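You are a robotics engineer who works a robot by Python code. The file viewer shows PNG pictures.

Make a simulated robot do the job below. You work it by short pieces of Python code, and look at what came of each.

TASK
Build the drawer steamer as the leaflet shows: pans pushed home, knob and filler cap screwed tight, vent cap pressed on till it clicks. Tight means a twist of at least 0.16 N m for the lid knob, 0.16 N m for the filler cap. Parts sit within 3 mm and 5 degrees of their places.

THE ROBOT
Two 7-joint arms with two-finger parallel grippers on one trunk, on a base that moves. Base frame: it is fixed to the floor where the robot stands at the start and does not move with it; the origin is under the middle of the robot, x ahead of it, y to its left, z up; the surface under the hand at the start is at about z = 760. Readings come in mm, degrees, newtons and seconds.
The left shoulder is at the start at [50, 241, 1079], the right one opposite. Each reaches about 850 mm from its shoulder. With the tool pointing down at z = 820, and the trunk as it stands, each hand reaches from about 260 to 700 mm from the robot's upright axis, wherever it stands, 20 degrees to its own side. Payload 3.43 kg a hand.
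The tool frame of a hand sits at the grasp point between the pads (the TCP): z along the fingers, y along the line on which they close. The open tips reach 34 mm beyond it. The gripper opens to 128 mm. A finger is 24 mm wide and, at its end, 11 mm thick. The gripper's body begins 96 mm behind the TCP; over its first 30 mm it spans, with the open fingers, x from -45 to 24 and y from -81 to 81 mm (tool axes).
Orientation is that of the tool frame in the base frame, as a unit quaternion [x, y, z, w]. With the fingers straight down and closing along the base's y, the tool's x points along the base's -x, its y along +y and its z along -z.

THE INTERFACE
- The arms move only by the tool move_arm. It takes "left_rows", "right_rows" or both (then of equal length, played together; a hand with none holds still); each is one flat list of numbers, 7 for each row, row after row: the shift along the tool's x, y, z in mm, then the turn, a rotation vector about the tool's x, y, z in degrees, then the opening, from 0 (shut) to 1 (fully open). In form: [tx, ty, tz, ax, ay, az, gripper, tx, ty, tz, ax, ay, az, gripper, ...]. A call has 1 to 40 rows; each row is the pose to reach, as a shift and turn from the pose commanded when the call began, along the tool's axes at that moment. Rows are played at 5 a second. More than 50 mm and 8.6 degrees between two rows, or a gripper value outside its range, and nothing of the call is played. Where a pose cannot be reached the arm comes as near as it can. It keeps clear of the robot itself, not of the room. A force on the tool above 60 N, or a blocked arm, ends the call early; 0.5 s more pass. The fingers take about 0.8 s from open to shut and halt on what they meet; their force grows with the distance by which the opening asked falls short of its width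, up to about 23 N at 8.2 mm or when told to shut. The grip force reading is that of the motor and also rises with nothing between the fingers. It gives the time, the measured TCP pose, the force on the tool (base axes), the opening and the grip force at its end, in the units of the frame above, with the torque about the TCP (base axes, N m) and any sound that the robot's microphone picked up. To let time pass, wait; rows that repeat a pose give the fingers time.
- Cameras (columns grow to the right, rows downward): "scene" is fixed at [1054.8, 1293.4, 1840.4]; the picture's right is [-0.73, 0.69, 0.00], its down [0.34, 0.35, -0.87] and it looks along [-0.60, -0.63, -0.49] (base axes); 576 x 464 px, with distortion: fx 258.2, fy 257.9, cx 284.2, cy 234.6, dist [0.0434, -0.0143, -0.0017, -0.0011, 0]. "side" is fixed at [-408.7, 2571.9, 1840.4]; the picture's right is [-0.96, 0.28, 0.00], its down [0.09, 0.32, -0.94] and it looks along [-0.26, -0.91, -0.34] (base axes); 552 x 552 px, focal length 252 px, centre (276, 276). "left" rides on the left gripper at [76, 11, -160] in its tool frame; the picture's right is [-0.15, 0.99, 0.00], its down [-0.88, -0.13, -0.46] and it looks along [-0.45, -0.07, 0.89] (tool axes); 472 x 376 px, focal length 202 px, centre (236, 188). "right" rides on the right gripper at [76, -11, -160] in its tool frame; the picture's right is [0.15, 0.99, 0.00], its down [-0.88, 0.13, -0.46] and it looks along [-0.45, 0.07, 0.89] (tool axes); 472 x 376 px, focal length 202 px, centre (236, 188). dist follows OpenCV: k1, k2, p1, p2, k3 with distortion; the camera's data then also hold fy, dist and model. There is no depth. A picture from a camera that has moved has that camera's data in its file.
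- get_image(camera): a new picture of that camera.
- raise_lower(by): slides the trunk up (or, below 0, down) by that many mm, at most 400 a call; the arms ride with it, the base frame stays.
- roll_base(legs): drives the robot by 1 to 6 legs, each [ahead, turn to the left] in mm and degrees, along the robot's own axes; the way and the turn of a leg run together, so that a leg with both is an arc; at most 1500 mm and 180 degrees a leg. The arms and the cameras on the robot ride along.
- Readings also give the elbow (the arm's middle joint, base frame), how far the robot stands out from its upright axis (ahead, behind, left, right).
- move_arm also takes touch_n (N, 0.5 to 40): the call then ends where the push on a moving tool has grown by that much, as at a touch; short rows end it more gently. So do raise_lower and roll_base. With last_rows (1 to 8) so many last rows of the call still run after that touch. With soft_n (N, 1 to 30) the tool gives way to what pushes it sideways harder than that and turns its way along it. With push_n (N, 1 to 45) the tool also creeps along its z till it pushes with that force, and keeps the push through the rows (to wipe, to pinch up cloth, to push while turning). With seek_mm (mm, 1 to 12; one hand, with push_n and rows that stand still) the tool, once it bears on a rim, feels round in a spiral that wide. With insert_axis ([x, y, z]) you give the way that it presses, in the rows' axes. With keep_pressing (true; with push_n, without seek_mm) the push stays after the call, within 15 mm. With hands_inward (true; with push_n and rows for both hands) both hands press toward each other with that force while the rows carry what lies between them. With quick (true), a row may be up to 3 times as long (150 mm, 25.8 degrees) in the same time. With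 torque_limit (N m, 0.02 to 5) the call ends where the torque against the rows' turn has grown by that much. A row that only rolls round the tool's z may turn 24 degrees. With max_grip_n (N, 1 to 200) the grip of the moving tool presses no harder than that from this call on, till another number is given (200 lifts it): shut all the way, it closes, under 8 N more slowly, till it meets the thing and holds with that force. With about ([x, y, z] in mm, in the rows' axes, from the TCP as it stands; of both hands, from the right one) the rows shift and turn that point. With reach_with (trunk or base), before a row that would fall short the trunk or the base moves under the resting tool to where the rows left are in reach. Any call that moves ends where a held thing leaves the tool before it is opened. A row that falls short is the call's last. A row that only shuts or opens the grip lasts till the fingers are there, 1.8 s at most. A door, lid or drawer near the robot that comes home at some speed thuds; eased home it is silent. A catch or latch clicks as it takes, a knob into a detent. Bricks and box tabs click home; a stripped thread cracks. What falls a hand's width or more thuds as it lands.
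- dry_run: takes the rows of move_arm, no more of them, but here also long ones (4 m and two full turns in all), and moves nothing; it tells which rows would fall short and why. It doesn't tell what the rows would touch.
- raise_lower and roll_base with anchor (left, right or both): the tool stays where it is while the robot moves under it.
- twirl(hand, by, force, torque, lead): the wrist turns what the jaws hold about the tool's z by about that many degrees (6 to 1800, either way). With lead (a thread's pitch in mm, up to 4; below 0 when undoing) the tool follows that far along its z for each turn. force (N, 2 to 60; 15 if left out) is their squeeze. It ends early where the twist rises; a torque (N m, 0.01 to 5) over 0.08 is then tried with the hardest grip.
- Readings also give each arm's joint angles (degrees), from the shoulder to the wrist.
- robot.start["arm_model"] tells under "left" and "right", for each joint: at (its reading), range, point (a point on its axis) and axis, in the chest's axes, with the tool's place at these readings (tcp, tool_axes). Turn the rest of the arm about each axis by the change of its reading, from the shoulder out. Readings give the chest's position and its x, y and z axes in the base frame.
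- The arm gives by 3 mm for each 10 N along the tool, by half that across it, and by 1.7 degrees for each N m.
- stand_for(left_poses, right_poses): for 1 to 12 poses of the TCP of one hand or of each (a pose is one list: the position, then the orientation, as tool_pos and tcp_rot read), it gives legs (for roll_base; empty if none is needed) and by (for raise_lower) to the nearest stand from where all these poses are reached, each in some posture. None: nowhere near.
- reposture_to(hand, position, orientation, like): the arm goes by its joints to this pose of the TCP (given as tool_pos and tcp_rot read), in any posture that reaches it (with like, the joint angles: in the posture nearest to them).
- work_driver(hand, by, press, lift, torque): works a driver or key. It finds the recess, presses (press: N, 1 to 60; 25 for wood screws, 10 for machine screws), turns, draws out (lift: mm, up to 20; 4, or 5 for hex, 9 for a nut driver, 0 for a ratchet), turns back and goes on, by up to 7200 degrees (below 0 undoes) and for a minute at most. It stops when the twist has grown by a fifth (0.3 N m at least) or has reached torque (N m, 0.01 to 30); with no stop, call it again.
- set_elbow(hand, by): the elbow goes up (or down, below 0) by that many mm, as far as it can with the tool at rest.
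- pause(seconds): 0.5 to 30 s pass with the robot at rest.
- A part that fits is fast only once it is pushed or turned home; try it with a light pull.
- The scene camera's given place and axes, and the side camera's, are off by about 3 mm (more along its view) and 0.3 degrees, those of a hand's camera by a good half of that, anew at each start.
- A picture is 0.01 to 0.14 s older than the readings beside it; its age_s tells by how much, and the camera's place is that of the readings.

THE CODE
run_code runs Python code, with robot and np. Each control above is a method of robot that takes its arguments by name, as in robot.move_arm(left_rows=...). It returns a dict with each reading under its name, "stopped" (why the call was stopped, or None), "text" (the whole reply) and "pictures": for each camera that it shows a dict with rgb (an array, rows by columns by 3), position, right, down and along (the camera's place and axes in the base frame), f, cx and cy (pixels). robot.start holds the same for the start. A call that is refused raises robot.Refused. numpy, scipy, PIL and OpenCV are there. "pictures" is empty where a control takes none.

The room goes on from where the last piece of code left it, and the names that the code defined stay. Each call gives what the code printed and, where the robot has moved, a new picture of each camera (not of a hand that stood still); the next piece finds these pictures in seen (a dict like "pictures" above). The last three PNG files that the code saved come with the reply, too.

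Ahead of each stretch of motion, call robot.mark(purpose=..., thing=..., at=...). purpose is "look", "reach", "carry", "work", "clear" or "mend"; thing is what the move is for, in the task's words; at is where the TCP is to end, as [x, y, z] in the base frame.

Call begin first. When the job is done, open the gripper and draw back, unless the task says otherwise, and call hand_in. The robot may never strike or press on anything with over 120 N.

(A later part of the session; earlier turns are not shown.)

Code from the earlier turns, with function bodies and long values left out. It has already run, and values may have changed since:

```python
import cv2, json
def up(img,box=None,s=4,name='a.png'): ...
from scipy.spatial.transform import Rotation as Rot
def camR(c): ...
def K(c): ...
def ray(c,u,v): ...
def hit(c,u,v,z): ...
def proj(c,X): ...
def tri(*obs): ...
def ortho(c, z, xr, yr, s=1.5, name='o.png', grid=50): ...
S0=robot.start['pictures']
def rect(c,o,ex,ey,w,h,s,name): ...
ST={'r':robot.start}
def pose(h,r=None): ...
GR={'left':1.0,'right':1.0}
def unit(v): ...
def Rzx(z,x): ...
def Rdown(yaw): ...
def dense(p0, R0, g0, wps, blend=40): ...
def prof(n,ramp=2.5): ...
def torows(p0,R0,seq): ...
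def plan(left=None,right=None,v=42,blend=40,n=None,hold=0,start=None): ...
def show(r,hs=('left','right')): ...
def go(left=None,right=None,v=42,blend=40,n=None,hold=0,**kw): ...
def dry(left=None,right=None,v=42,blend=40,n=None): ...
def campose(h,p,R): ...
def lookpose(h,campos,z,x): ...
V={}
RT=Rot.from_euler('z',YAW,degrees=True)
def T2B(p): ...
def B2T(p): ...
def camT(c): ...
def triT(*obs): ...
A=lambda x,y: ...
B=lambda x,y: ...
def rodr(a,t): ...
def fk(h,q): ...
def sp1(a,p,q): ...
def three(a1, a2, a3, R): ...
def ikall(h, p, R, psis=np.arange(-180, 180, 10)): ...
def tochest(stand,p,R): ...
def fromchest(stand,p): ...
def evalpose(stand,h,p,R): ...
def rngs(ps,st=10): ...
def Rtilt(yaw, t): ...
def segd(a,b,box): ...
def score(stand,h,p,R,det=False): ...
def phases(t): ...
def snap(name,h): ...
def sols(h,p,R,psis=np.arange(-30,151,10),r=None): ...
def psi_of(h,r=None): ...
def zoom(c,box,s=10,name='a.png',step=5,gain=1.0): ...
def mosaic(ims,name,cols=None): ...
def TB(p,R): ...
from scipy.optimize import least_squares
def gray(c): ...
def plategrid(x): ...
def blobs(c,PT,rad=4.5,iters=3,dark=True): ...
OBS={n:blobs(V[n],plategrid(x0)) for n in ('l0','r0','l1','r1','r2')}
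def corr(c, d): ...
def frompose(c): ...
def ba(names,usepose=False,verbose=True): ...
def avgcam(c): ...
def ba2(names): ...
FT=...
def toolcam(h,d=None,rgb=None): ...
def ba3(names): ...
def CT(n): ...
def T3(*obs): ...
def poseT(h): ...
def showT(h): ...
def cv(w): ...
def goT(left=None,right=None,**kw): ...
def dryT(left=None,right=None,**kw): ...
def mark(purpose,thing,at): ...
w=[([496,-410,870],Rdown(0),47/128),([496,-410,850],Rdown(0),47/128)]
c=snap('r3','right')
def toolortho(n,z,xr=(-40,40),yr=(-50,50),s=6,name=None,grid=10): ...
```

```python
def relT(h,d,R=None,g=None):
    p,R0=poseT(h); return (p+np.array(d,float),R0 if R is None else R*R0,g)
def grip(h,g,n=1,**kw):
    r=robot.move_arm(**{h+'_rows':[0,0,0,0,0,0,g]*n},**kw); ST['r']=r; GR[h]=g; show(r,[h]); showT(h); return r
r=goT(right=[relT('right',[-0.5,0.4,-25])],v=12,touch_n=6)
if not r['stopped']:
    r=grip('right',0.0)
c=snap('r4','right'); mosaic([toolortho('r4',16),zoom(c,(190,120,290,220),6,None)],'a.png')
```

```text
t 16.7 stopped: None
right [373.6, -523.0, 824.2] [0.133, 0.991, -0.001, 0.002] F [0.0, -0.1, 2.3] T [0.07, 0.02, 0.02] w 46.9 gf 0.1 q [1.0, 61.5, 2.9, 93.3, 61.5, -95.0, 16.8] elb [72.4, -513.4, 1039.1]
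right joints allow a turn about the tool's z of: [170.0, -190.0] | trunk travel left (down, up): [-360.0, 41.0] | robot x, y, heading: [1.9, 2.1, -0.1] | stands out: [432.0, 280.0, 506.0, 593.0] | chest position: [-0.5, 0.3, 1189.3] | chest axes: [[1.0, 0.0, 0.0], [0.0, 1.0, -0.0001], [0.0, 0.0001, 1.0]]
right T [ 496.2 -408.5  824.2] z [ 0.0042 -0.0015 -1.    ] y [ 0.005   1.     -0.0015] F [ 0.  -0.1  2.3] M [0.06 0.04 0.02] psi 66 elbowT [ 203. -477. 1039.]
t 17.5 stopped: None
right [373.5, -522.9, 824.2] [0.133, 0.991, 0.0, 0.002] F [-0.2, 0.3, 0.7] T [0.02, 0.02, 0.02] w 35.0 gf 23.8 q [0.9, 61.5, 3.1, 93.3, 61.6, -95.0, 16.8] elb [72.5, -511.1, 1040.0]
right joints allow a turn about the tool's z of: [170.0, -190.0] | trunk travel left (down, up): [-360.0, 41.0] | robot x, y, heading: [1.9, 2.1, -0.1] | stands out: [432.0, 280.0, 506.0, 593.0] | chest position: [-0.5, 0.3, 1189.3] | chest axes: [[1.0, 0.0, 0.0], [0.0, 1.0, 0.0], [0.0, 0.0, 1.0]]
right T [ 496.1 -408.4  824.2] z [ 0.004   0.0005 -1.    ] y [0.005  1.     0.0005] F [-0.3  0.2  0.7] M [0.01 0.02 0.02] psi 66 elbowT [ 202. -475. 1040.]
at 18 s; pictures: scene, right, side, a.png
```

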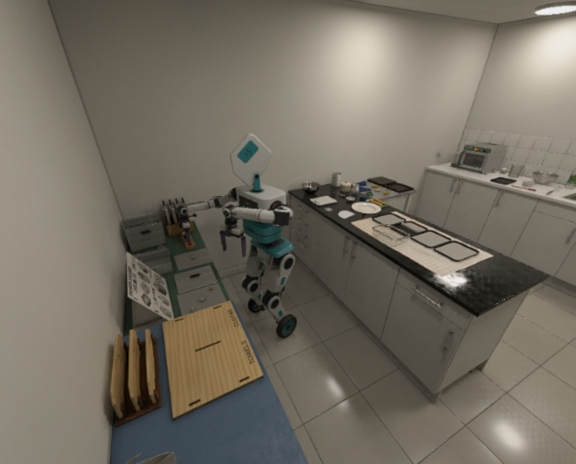

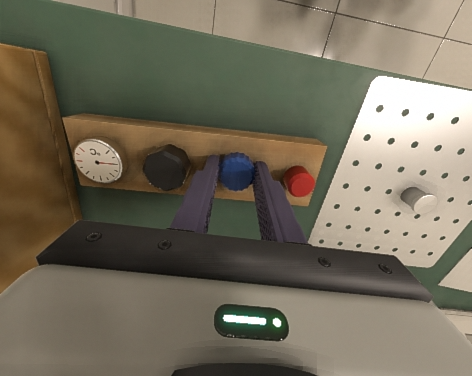

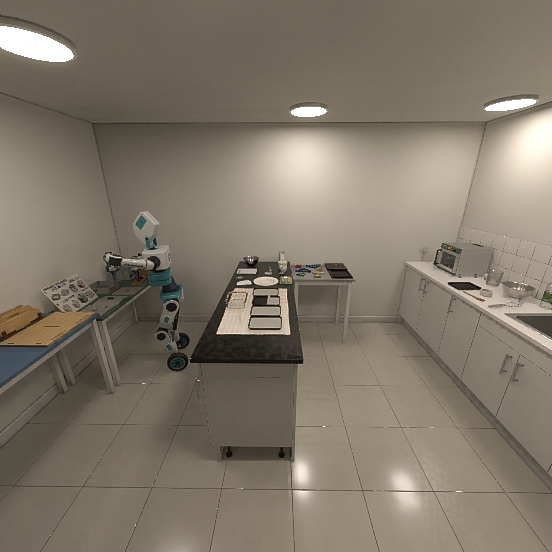

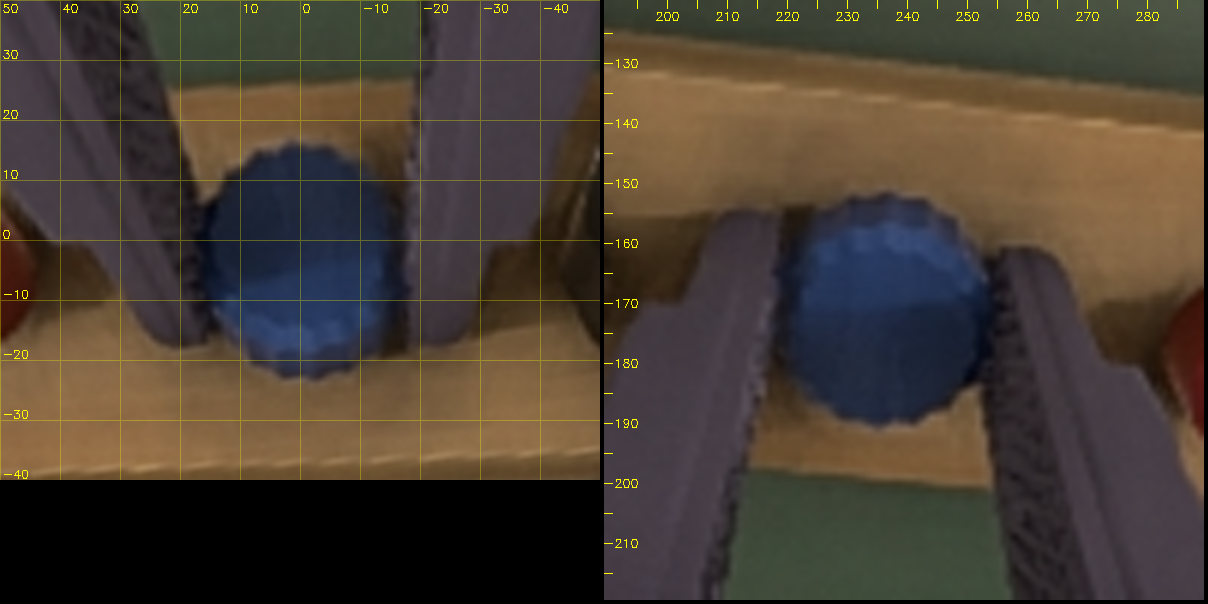

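```python
p,R=pose('right')
w=[(p+[0,0,55],None),([395,-125,1030],Rdown(19))]
dry(right=w,blend=25)
mark('carry','filler cap',[698,-355,870])
r=go(right=w,blend=25); showT('right')
snap('r5','right');
```

```text
every row is in reach
t 20.8 stopped: None
right [394.2, -124.7, 1030.3] [-0.163, 0.987, -0.002, -0.003] F [0.7, -0.2, 0.0] T [0.01, 0.02, 0.03] w 34.5 gf 23.3 q [92.0, 35.7, -77.2, 112.6, 97.1, -102.5, 58.9] elb [312.7, -407.0, 1200.2]
right joints allow a turn about the tool's z of: [110.0, -230.0] | trunk travel left (down, up): [-360.0, 41.0] | robot x, y, heading: [1.9, 2.1, -0.1] | stands out: [442.0, 280.0, 506.0, 470.0] | chest position: [0.8, -0.9, 1188.3] | chest axes: [[1.0, 0.0, -0.0001], [0.0, 1.0, 0.0], [0.0001, 0.0, 1.0]]
right T [ 413.   -18.4 1030.3] z [-0.0038 -0.0061 -1.    ] y [-0.5557  0.8314 -0.003 ] F [ 0.7 -0.   0. ] M [0.   0.02 0.03] psi 84 elbowT [ 407. -312. 1200.]
at 21 s; pictures: scene, right, side
```

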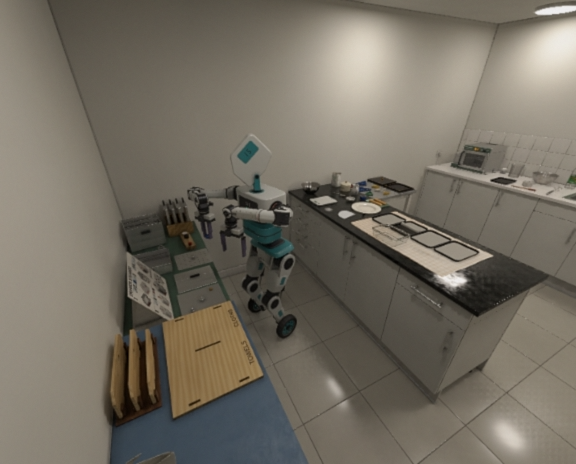

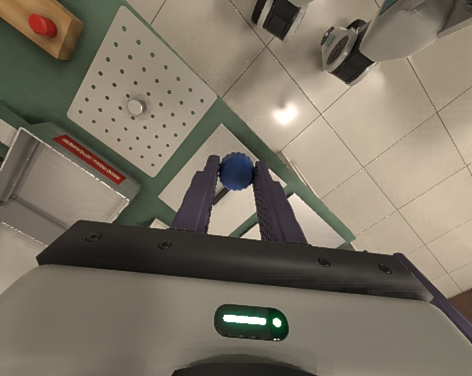

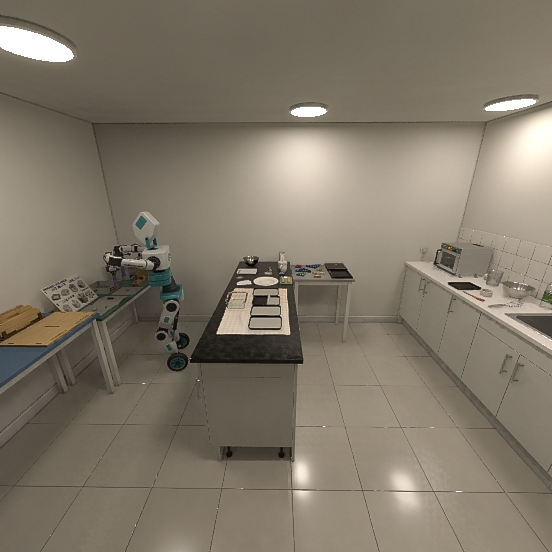

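```python
def standT(r=None):
    r=r or ST['r']; C=B2T(r['chest position']); ax=B2T(r['chest axes'][0]); return np.array([C[0],C[1],np.degrees(np.arctan2(ax[1],ax[0])),C[2]])
print(standT(), B2T(hit(S0['scene'],110+1005/12-.46,185+432/12-.46,760)))
mark('carry','filler cap',[578,-487,1030])
r=robot.roll_base(legs=[[0,-84.5],[354,50.5]]); ST['r']=r; show(r); showT('left'); showT('right'); print(standT())
snap('l6','left');snap('r6','right')
up(V['l6']['rgb'],(0,0,472,280),3.2,'a.png');up(V['r6']['rgb'],(0,0,472,280),3.2,'b.png')
```

```text
[   1.0056778    -0.66227801   15.         1188.3       ] [ 384.07522728 -831.69417922  760.        ]
t 32.4 stopped: stopped in leg 2: the robot was blocked (trunk on something outside, left, 0.76 m up); the commanded pose is now the measured one
left [573.9, -384.7, 1039.0] [0.148, 0.989, 0.0, 0.0] F [0.6, -0.1, 0.5] T [-0.04, -0.01, 0.0] w 128.0 gf 0.1 q [117.2, 43.5, -104.5, 116.6, 109.7, -85.8, 88.8] elb [641.1, -91.5, 1291.1]
right [408.8, -626.0, 1030.2] [0.15, 0.989, -0.002, 0.0] F [-0.2, -1.0, -0.8] T [-0.01, 0.0, -0.02] w 34.5 gf 22.6 q [91.9, 35.8, -77.1, 112.9, 96.8, -102.4, 59.1] elb [180.1, -806.9, 1200.9]
the trunk leant on something, up to 25 N | trunk travel left (down, up): [-359.0, 42.0] | robot x, y, heading: [164.4, -291.4, -36.1] | stands out: [441.0, 280.0, 505.0, 470.0] | chest position: [165.9, -293.0, 1188.1] | chest axes: [[0.8085, -0.5884, 0.0], [0.5884, 0.8085, 0.0], [0.0, 0.0, 1.0]] | stops so far: 1 | stopped in leg 2: the robot was blocked (trunk on something outside, left, 0.76 m up); the commanded pose is now the measured one
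left T [ 653.9 -223.1 1039. ] z [ 0.  0. -1.] y [0.0353 0.9994 0.    ] F [0.6 0.1 0.5] M [-0.04 -0.02  0.  ] psi 104 elbowT [ 643.   78. 1291.]
right T [ 556.9 -498.9 1030.2] z [ 0.0004 -0.004  -1.    ] y [ 0.0392  0.9992 -0.004 ] F [ 0.1 -1.  -0.8] M [-0.01 -0.   -0.02] psi 84 elbowT [ 383. -733. 1201.]
[ 236.0810748  -240.07818752  -21.0459093  1188.1       ]
at 32 s; pictures: scene, right, left, side, a.png, b.png
```

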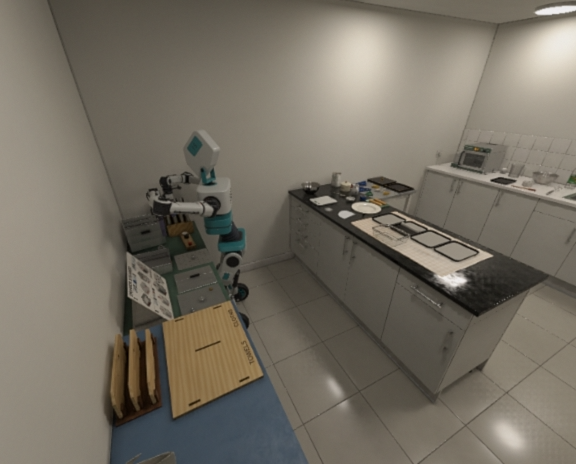

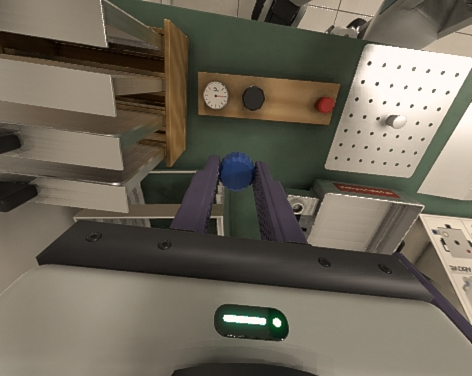

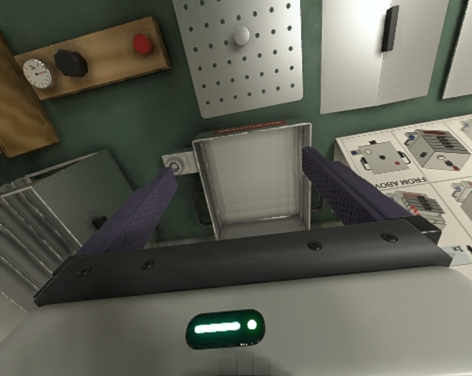

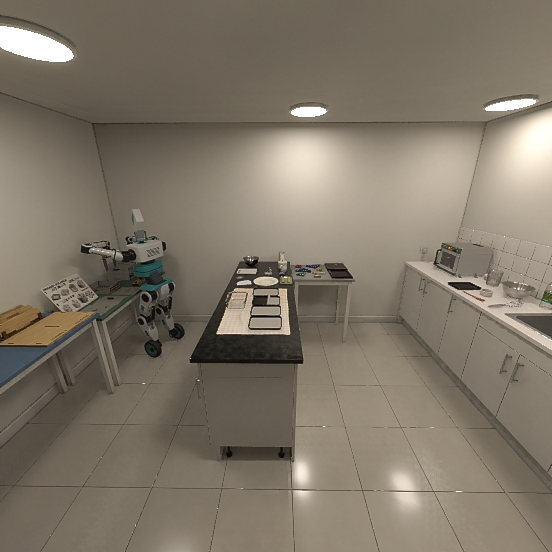

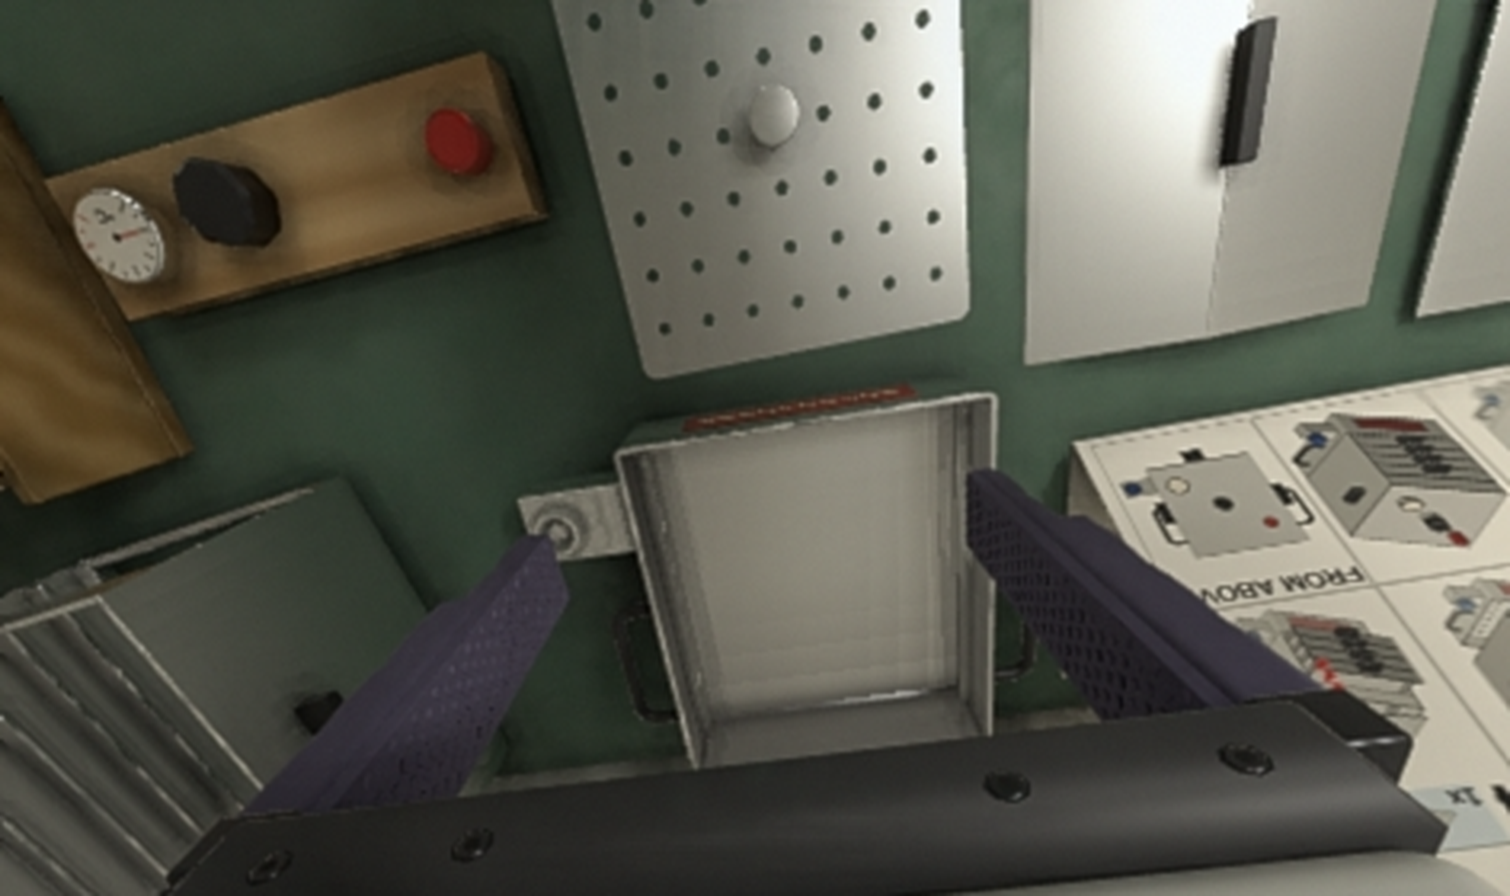

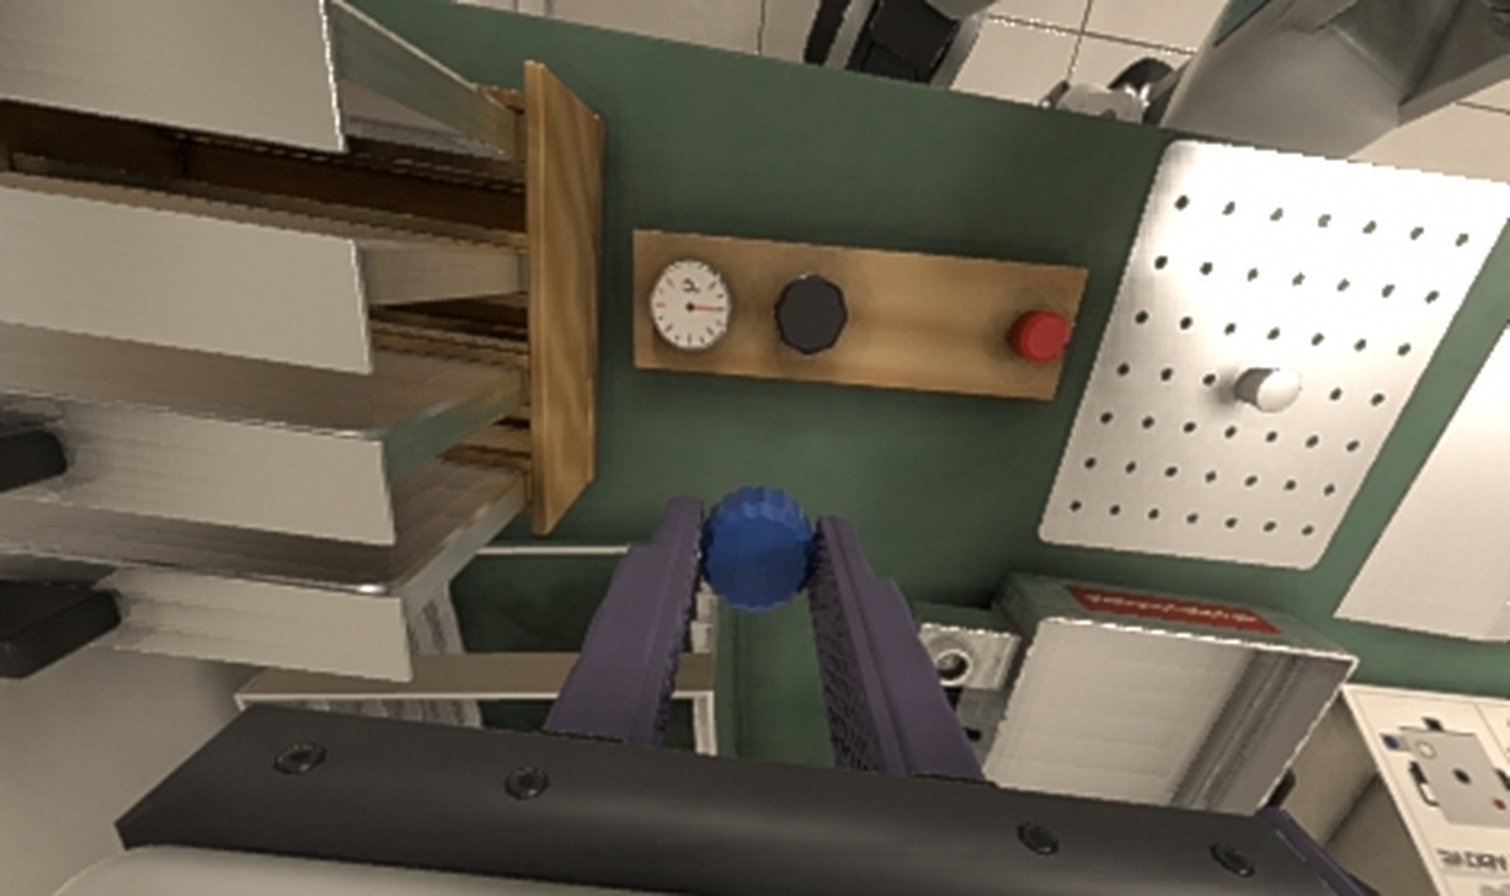

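```python
for n in ('r4','r5','l6','r6'):
    OBS[n]=blobs(V[n],plategrid([511.3,-188.2,761,0,30,28])); print(n,len(OBS[n]))
xa=ba3(list(OBS))
mosaic([ortho(CT('l6'),830,(630,930),(-400,-40),2.2,None,20),ortho(CT('r6'),830,(630,930),(-400,-40),2.2,None,20)],'a.png')
up(seen['side']['rgb'],(110,230,200,370),8,'b.png')
```

```text
r4 28
r5 46
l6 22
r6 44
[[ 511.37 -188.15  760.75   -0.05   -0.      0.  ]
 [  -0.52   -0.93    2.67   -0.26   -0.08    0.18]
 [   0.2    -0.88   -0.28   -0.14   -0.01    0.04]
 [  11.58   64.84   33.38    0.03   -0.      0.  ]
 [  -0.49    0.1     0.02    0.04    0.04   -0.06]
 [   0.79    0.06   -0.15    0.01    0.12    0.01]
 [   0.12   -0.16    0.2    -0.12   -0.09    0.2 ]
 [  -0.29   -0.04   -0.22    0.08    0.04    0.01]
 [   0.33   -0.48    0.57   -0.07   -0.07   -0.02]
 [  -0.21    0.12    0.45   -0.05   -0.05    0.01]
 [  -0.95   -0.14    0.16   -0.02   -0.09    0.04]
 [  -0.04    0.33   -0.37    0.06    0.05   -0.09]
 [  -0.23   -0.09   -0.32    0.05    0.     -0.1 ]
 [   0.91    0.25   -0.4    -0.04    0.05   -0.02]] 
sd [0.45 0.27 0.88 0.05 1.   1.   0.31 0.45 0.91 0.07 0.06 0.05 0.21 0.4  0.9  0.03 0.04 0.05 0.14 0.3  0.63 0.28 1.   1.  ] rms px 0.086 [ 0.2 -0.3  0.2  0.5 -0.2  0.2  0.  -0.3 -0.2  0.1  0.1 -1.  -0.  -0.  -0.2  0.8]
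at 32 s; pictures: a.png, b.png
```

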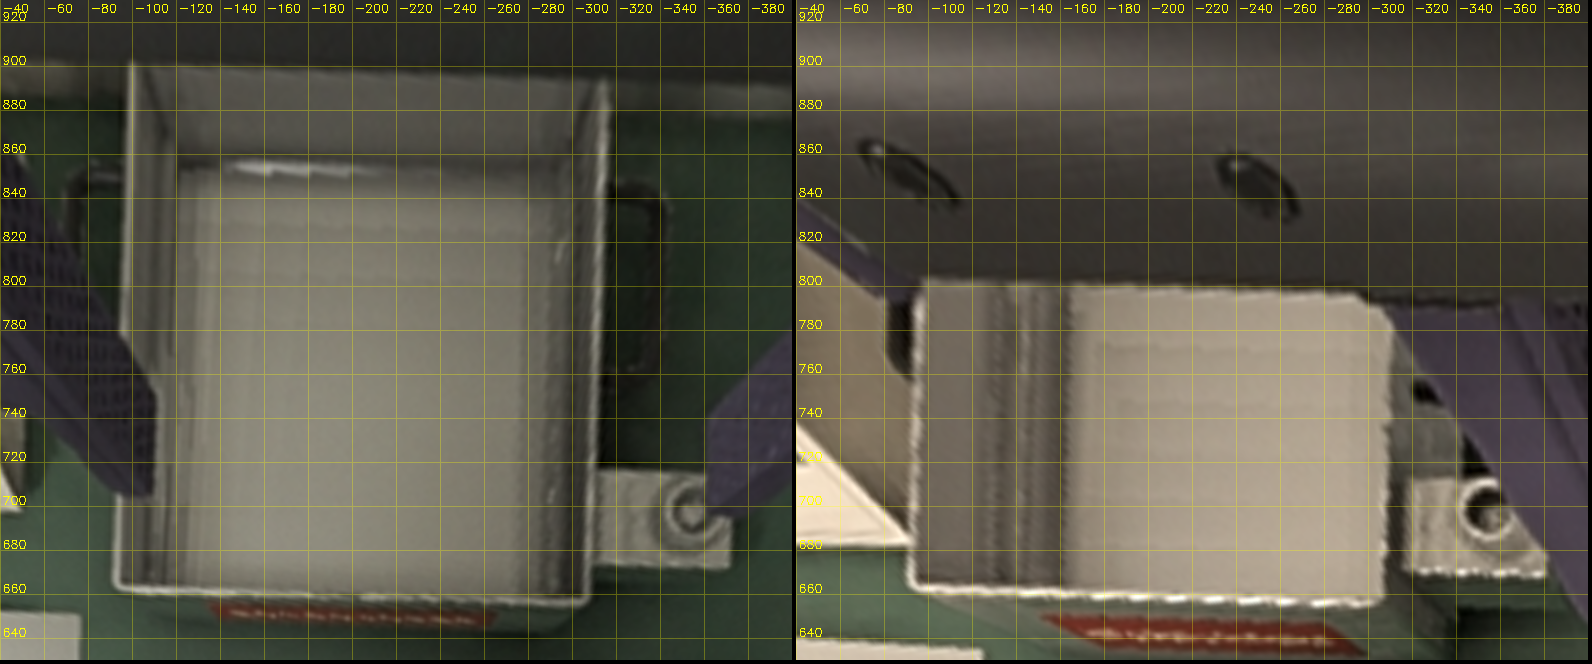

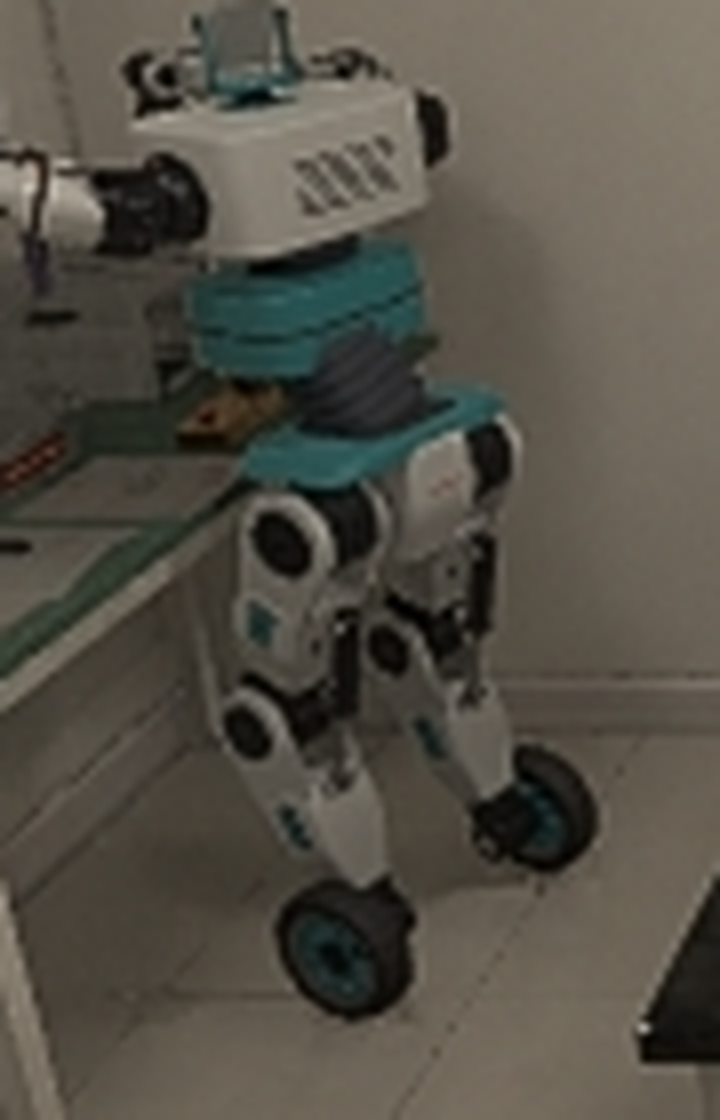

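```python
from scipy.ndimage import gaussian_filter1d
def samp(c,Pts,g=None):
    q=proj(c,Pts).astype(np.float32); g=gray(c).astype(np.float32) if g is None else g
    return cv2.remap(g,q[...,0],q[...,1],cv2.INTER_CUBIC,borderValue=float('nan'))
def occl(c,Pts):
    q=proj(c,Pts); x=np.clip(q[...,0].round().astype(int),0,471); y=np.clip(q[...,1].round().astype(int),0,375)
    rgb=cv2.blur(c['rgb'].astype(np.float32),(3,3))[y,x]
    purple=(rgb[...,2]>rgb[...,1]*1.08)&(rgb[...,0]>rgb[...,1]*0.98)
    lim=(250-0.125*(q[...,0]-80)) if c['h']=='left' else (217+0.1*(q[...,0]-80))
    return purple|(q[...,1]>lim-2)|(q[...,0]<2)|(q[...,0]>469)|(q[...,1]<2)
def findedge(c,Pt,t,n,kind='ridge',rng=5,ln=5,sig=0.8,thr=0):
    # Pt point, t tangent, n normal (3D). kind: ridge, valley, up (brighter along n), down
    a=np.arange(-rng-3,rng+3.01,0.2); b=np.linspace(-ln,ln,9)
    Pts=Pt+a[None,:,None]*n+b[:,None,None]*t
    if occl(c,Pts[:,10:-10]).mean()>0.03: return None
    pr=samp(c,Pts).mean(0)
    if not np.isfinite(pr).all(): return None
    if kind in('ridge','valley'): d=-gaussian_filter1d(pr,sig/0.2,order=2)*(1 if kind=='ridge' else -1)*25
    else: d=gaussian_filter1d(pr,sig/0.2,order=1)*(1 if kind=='up' else -1)*5
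    m=np.abs(a)<=rng; i=np.argmax(np.where(m,d,-1e9))
    if abs(a[i])>rng-0.3 or d[i]<=thr: return None
    return Pt+a[i]*n,d[i]
def fitmodel(model,x,views,prior=None,rng=5,iters=2,thr=2,show_=True,sig=0.8,pv=0.4):
    # model(x)-> list of (P,t,n,kind); per-view shift nuisance
    x=np.array(x,float); xp=x.copy(); cs={n:(CT(n) if isinstance(n,str) else n) for n in views} if not isinstance(views,dict) else views
    for it in range(iters):
        ob=[]; M=model(x)
        for vi,(n,c) in enumerate(cs.items()):
            for k,m in enumerate(M):
                if len(m)>4 and m[4] is not None and n not in m[4]: continue
                e=findedge(c,m[0],m[1],m[2],m[3],rng if it==0 else max(2,rng/2),ln=np.linalg.norm(m[1])*0+ (m[5] if len(m)>5 else 5),sig=sig,thr=thr)
                if e: ob.append((vi,k,unit(e[0]-c['position']),c['position'],n))
        nx=len(x)
        def res(y):
            M=model(y[:nx]); o=[]
            for vi,k,d,O,n in ob:
                P_,t=M[k][0]+y[nx+3*vi:nx+3*vi+3],M[k][1]; o.append((P_-O)@unit(np.cross(d,t))/0.4)
            return np.r_[o,y[nx:]/pv,((y[:nx]-xp)/prior if prior is not None else [])]
        s=least_squares(res,np.r_[x,np.zeros(3*len(cs))],loss='soft_l1'); x=s.x[:nx]
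    sd=np.sqrt(np.diag(np.linalg.pinv(s.jac.T@s.jac)))[:nx]; e=res(s.x)[:len(ob)]*0.4
    if show_: print('fit',x.round(2),'sd',sd.round(2),'n',{n:sum(o[4]==n for o in ob) for n in cs},'mad %.2f'%np.median(np.abs(e)))
    fitmodel.ob=ob; fitmodel.e=e
    return x
def Rz(a): return Rot.from_euler('z',a,degrees=True).as_matrix()
def rectedges(u,v,z,yaw,D,Wd,kind,sides='fblr',step=18,views=None,m=14):
    R=Rz(yaw); out=[]; C=np.array([u,v,z]); X,Y=R[:,0],R[:,1]
    for s in sides:
        n,t,h,L={'f':(-X,Y,D/2,200),'b':(X,Y,D/2,200),'l':(Y,X,Wd/2,230),'r':(-Y,X,Wd/2,230)}[s]
        for a in np.arange(-L/2+m,L/2-m+1,step): out.append((C+n*h+t*a,t,n,kind,views))
    return out
def circ(u,v,z,r,kind,n=16,views=None,ang=(0,360)):
    return [(np.array([u+r*np.cos(a),v+r*np.sin(a),z]),np.array([-np.sin(a),np.cos(a),0]),np.array([np.cos(a),np.sin(a),0]),kind,views,1.2) for a in np.radians(np.linspace(ang[0],ang[1],n,endpoint=False))]
tank=fitmodel(lambda x:rectedges(*x,'ridge'),[782,-204,830,-1.7,246,214.5],['l6','r6','r5','r1','r2','l1','l0'],prior=np.array([5,5,5,2,3,3]))
neck=fitmodel(lambda x:circ(*x,'ridge'),[699,-354.5,831,11],['l6','r6','r2','l0'],prior=np.array([5,5,5,2]),rng=3)
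mosaic([ortho(CT(n),neck[2],(660,740),(-395,-295),5,None,10) for n in ('l6','r6','r2','l0','r5','r1')],'a.png',3)
```

```text
fit [ 781.95 -203.32  830.85   -1.84  246.01  213.33] sd [1.46 0.23 0.33 0.07 2.87 0.24] n {'l6': 28, 'r6': 21, 'r5': 16, 'r1': 17, 'r2': 5, 'l1': 8, 'l0': 12} mad 0.18
fit [ 697.94 -355.22  831.64   12.14] sd [0.42 0.27 0.47 0.1 ] n {'l6': 11, 'r6': 12, 'r2': 9, 'l0': 16} mad 0.23
at 32 s; pictures: a.png
```

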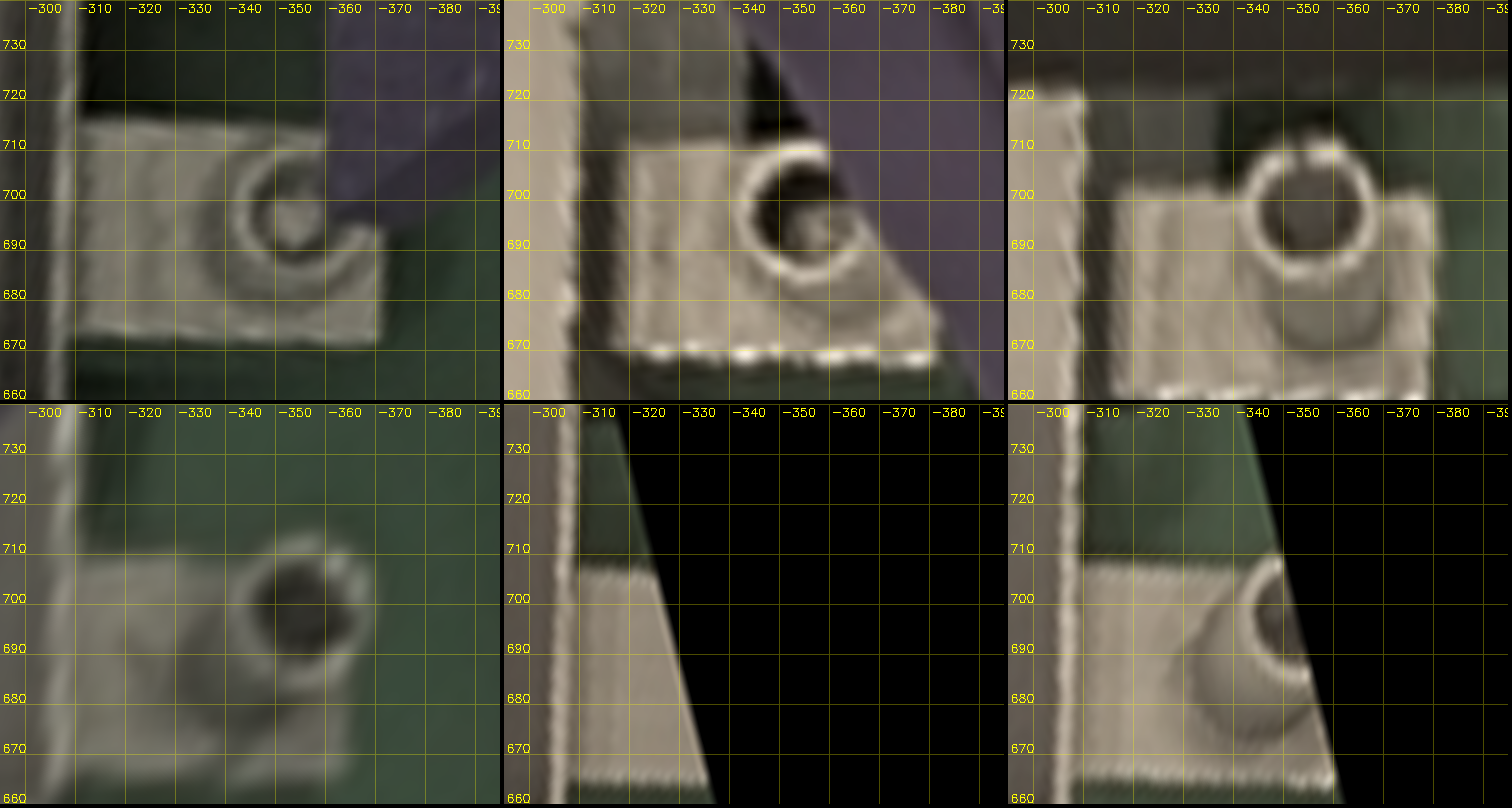

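```python
pl,Rl=poseT('left'); pr,Rr=poseT('right')
wr=[([640,-425,985],Rdown(85)),([697.9,-355.2,915],Rdown(160)),([697.9,-355.2,876],Rdown(170))]
wl=[([535,-165,950],Rdown(-65),0.5),([511.4,-188.2,850],Rdown(-90),42/128)]
rows=plan(cv(wl),cv(wr),v=46,blend=30); print(len(rows['left_rows'])//7)
d=dryT(left=wl,right=wr,v=46,blend=30)
```

```text
24
left hand would fall short: row 16, 17, 18, 19, 20, 21 (row 16: joint 4 at its end (1 is at the shoulder); short by 9.0 mm and 3.0 degrees; another posture of the arm reaches the last pose; with reach_with the robot looks for a place from which the rows are in reach)
at 32 s; pictures: scene, side
```

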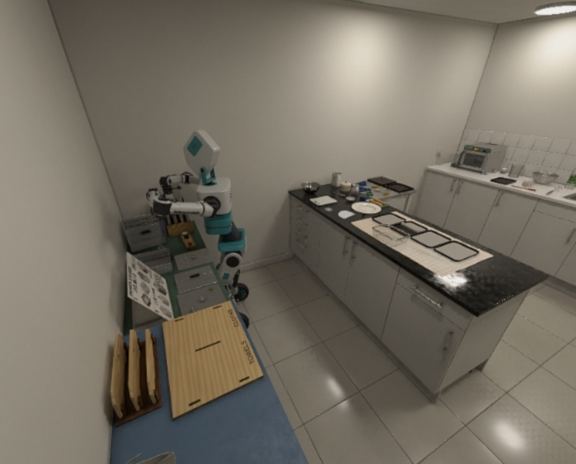

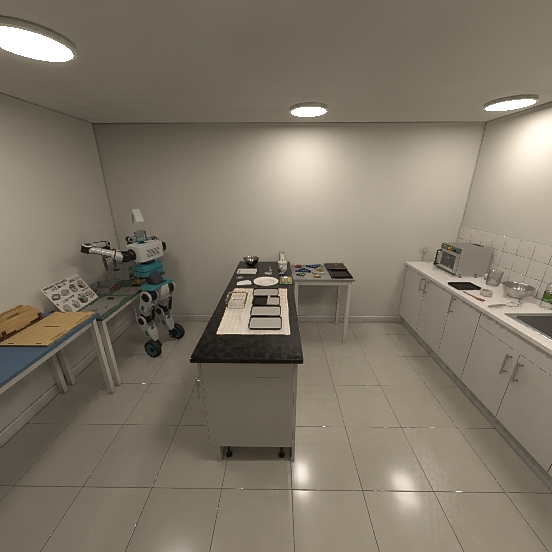

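```python
wl=[([575,-190,895],Rdown(-60),0.5),([511.4,-188.2,832],Rdown(-90),42/128)]
d=dryT(left=wl,right=wr,v=46,blend=30)
if 'every row' in d['text']:
    mark('carry','filler cap',[697.9,-355.2,876])
    r=goT(left=wl,right=wr,v=46,blend=30)
    snap('l7','left');snap('r7','right')
    mosaic([toolortho('r7',34),toolortho('r7',poseT('right')[0][2]-831.6),ortho(CT('l7'),783,(471,551),(-238,-138),6,None,10),ortho(CT('r6'),783,(471,551),(-238,-138),6,None,10)],'a.png',2)
```

```text
every row is in reach
t 37.6 stopped: stopped in row 24 (right hand): the arm was blocked; the commanded pose is now the measured one
left [448.7, -317.2, 839.0] [0.782, 0.623, 0.0, 0.0] F [0.1, 0.8, -0.6] T [-0.01, 0.01, -0.02] w 41.8 gf 0.2 q [92.3, 38.4, -122.3, 140.9, 66.3, -69.6, 39.4] elb [659.4, -131.3, 1187.0]
right [582.0, -522.9, 892.2] [0.967, -0.256, 0.001, 0.001] F [0.5, -0.7, 0.4] T [-0.02, 0.02, 0.01] w 34.5 gf 22.9 q [81.6, -0.5, -89.1, 70.8, 81.6, -88.2, -115.1] elb [327.1, -678.5, 1141.8]
left joints allow a turn about the tool's z of: [220.0, -140.0] | right joints allow a turn about the tool's z of: [290.0, -50.0] | the trunk leant on something, up to 16 N | trunk travel left (down, up): [-357.0, 44.0] | robot x, y, heading: [164.4, -291.4, -36.1] | stands out: [571.0, 280.0, 491.0, 292.0] | chest position: [165.9, -293.1, 1185.6] | chest axes: [[0.8085, -0.5884, 0.0001], [0.5884, 0.8085, 0.0], [-0.0001, 0.0, 1.0]] | stops so far: 2 | stopped in row 24 (right hand): the arm was blocked; the commanded pose is now the measured one
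left T [ 515.5 -190.3  839. ] z [ 0.  0. -1.] y [0.9993 0.0364 0.    ] F [-0.1  0.8 -0.6] M [-0.01  0.01 -0.02] psi 104 elbowT [ 671.   44. 1187.]
right T [ 697.5 -354.4  892.2] z [ 0.002 -0.002 -1.   ] y [-0.253  -0.9675  0.0014] F [ 0.7 -0.5  0.4] M [-0.02  0.01  0.01] psi 84 elbowT [ 492. -571. 1142.]
at 38 s; pictures: scene, right, left, side, a.png
```

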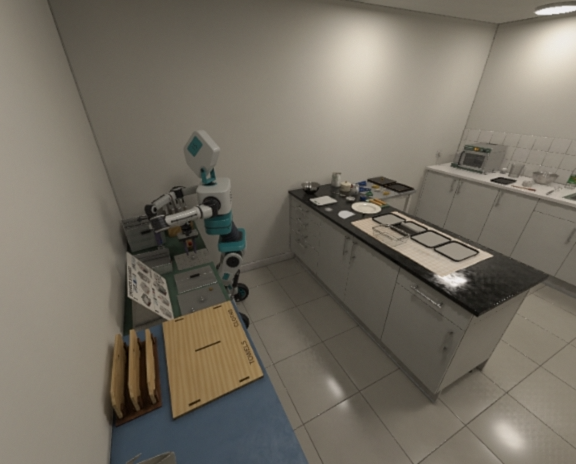

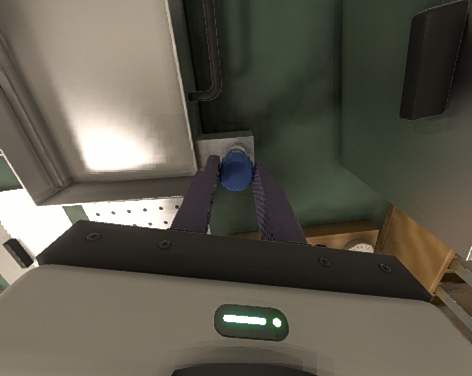

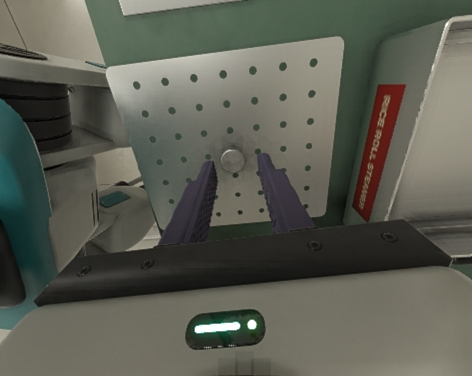

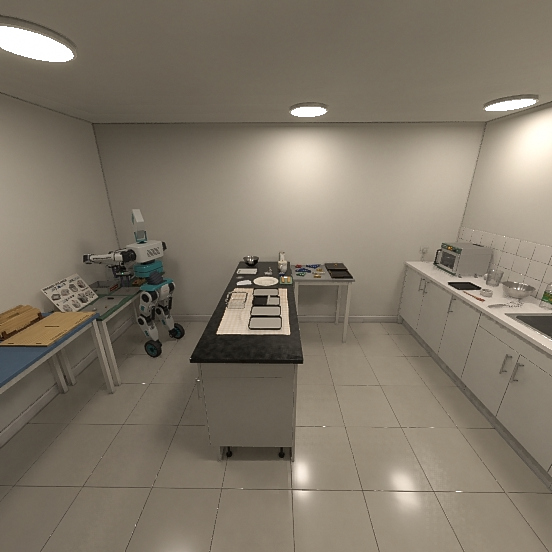

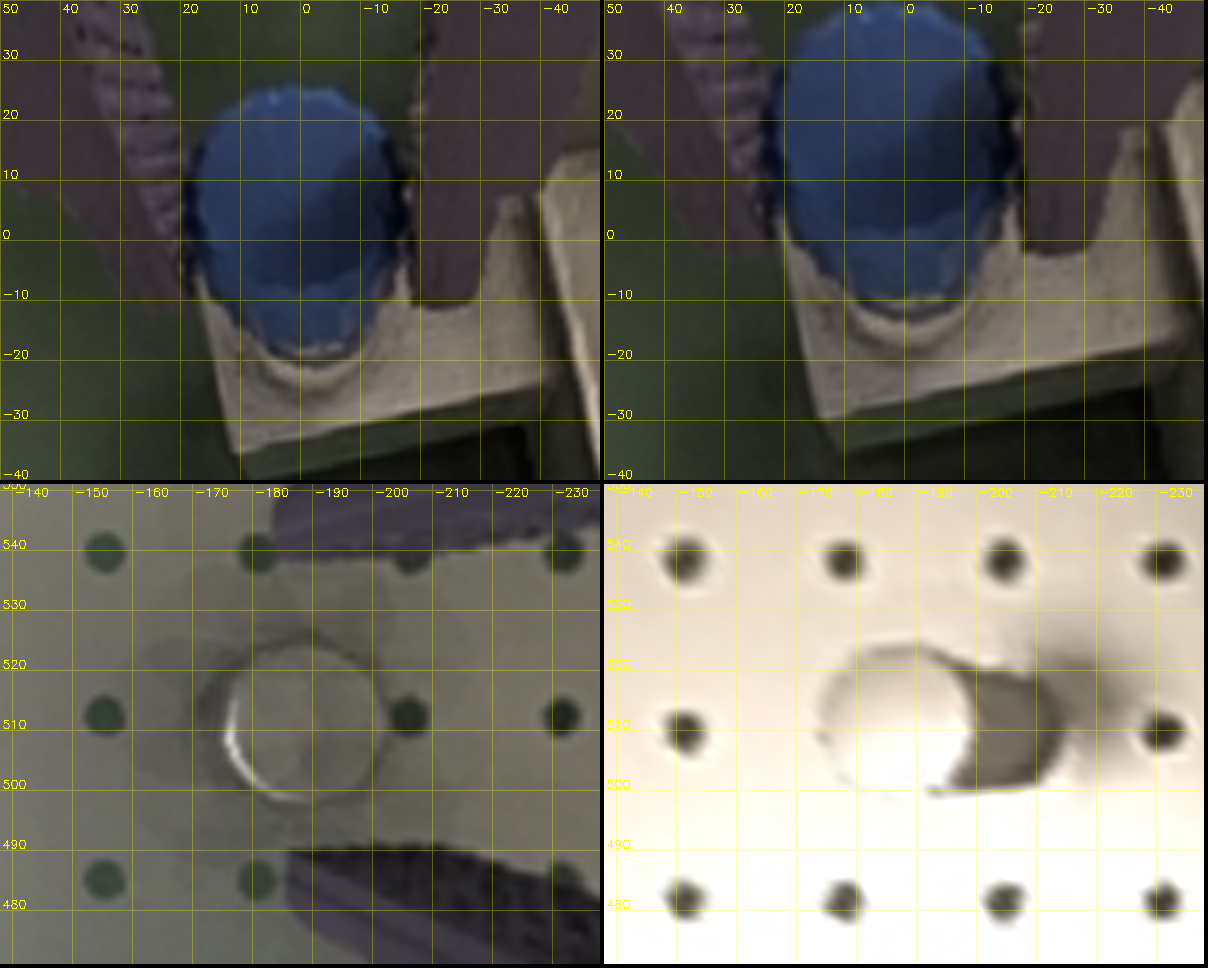

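```python
up(V['l7']['rgb'],(0,0,200,280),3.6,'a.png')
s0=standT(); print(s0)
def along(s,d,z=None): return (s[0]+d*np.cos(np.radians(s[2])),s[1]+d*np.sin(np.radians(s[2])),s[2],s[3] if z is None else z)
for d in (-25,-40,-55):
  for z in (1100,1186):
    st=along(s0,d,z)
    print(d,z,'s2',[round(score(st,*x)) for x in [('left',[511,-188,798],Rdown(-90)),('left',[782,-203,830],Rdown(-90)),('left',[782,-203,885],Rdown(-90)),('right',[698,-355,850],Rdown(0))]],
      *['cab%d '%t+str([round(score(st,*x)) for x in phases(t)['cab']]) for t in (35,45,55)],'top',[round(score(st,*x)) for x in phases(0)['top']])
```

```text
[ 236.1069567 -240.1747801  -21.0459093 1185.6      ]
-25 1100 s2 [3, 35, 31, 21] cab35 [7, 16, 26, 16] cab45 [10, 26, 19, 21] cab55 [11, 34, 12, 24] top [0, 19, 21, 14]
-25 1186 s2 [11, 40, 38, 19] cab35 [8, 16, 23, 17] cab45 [10, 25, 15, 21] cab55 [10, 31, 10, 24] top [8, 31, 26, 23]
-40 1100 s2 [6, 35, 32, 18] cab35 [3, 11, 28, 15] cab45 [8, 21, 22, 20] cab55 [10, 29, 15, 23] top [2, 22, 20, 9]
-40 1186 s2 [13, 35, 37, 15] cab35 [4, 12, 26, 16] cab45 [8, 20, 18, 21] cab55 [8, 26, 13, 24] top [10, 32, 25, 18]
-55 1100 s2 [9, 34, 33, 14] cab35 [-50, 6, 30, 13] cab45 [5, 16, 25, 19] cab55 [8, 24, 18, 23] top [5, 24, 19, 5]
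-55 1186 s2 [16, 30, 33, 11] cab35 [-50, 7, 29, 15] cab45 [4, 15, 22, 20] cab55 [6, 21, 16, 23] top [12, 34, 25, 13]
at 38 s; pictures: a.png
```

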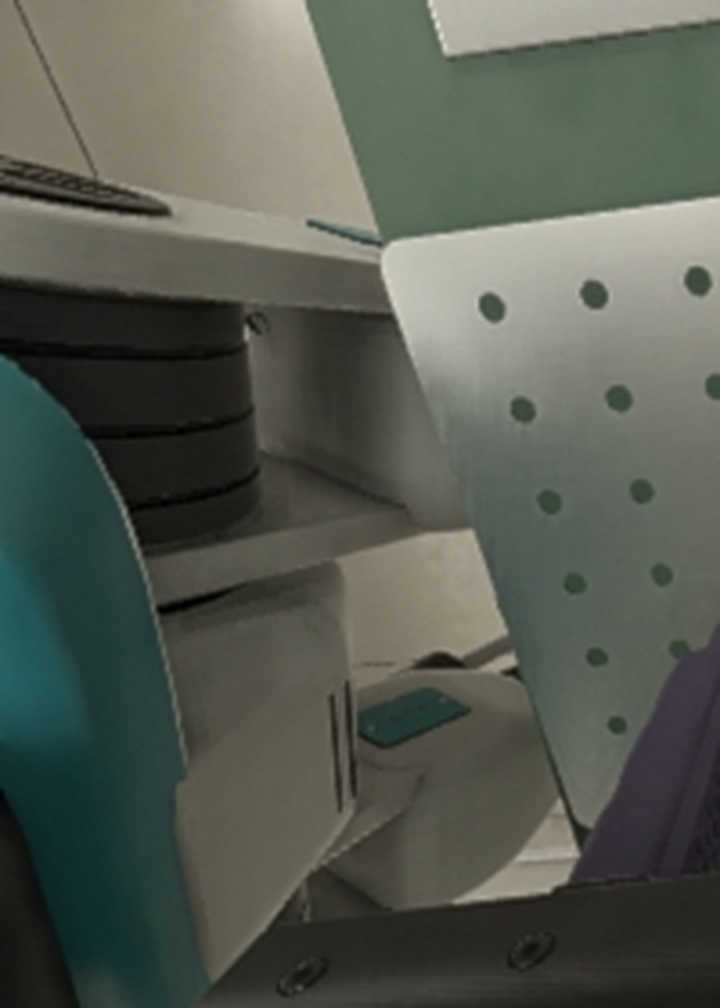

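```python
mark('mend','robot clear of the table edge',poseT('right')[0])
r=robot.roll_base(legs=[[-36,0]],anchor='both'); ST['r']=r; show(r); showT('left'); showT('right'); print(standT())
snap('l8','left');snap('r8','right')
for n in ('l7','l8'):
    OBS[n]=blobs(V[n],plategrid([511.3,-188.2,761,0,30,28])); print(n,len(OBS[n]))
neck2=fitmodel(lambda x:circ(*x,'ridge'),neck,['l6','r6','r2','l0'],prior=np.array([5,5,5,2]),rng=3)
mosaic([toolortho('r8',poseT('right')[0][2]-831.6),ortho(CT('r8'),831.6,(660,740),(-405,-305),6,None,10)],'a.png',2)
ortho(CT('r7'),830.8,(630,930),(-400,-40),3,'b.png',20);
```

```text
t 39.1 stopped: None
left [449.0, -317.5, 839.1] [0.782, 0.624, 0.0, -0.001] F [-0.2, -0.1, 0.0] T [0.0, 0.01, -0.03] w 41.8 gf 0.2 q [93.7, 39.2, -120.8, 134.8, 71.2, -68.1, 31.7] elb [630.7, -104.1, 1191.1]
right [581.6, -524.5, 893.4] [0.967, -0.256, 0.001, 0.001] F [0.9, -0.3, -0.7] T [0.04, 0.04, 0.0] w 34.5 gf 23.1 q [81.9, -3.9, -88.3, 59.4, 81.7, -87.9, -123.1] elb [305.0, -642.4, 1144.5]
trunk travel left (down, up): [-357.0, 44.0] | robot x, y, heading: [134.5, -274.1, -36.0] | stands out: [607.0, 280.0, 494.0, 295.0] | chest position: [138.0, -270.9, 1186.5] | chest axes: [[0.8085, -0.5885, -0.0003], [0.5885, 0.8085, 0.0], [0.0003, -0.0002, 1.0]] | stops so far: 2
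left T [ 515.9 -190.5  839.1] z [-0.0016  0.0012 -1.    ] y [ 0.9993  0.038  -0.0016] F [-0.2 -0.1  0. ] M [-0.    0.01 -0.03] psi 106 elbowT [ 636.   63. 1191.]
right T [ 697.5 -356.1  893.4] z [ 0.002 -0.002 -1.   ] y [-0.253  -0.9675  0.0014] F [ 0.9 -0.1 -0.7] M [0.03 0.05 0.  ] psi 84 elbowT [ 461. -542. 1144.]
[ 203.41184335 -225.95227812  -21.05054192 1186.5       ]
l7 26
l8 24
fit [ 697.95 -355.24  831.67   12.16] sd [0.41 0.27 0.48 0.1 ] n {'l6': 11, 'r6': 12, 'r2': 9, 'l0': 16} mad 0.24
at 39 s; pictures: scene, side, a.png, b.png
```

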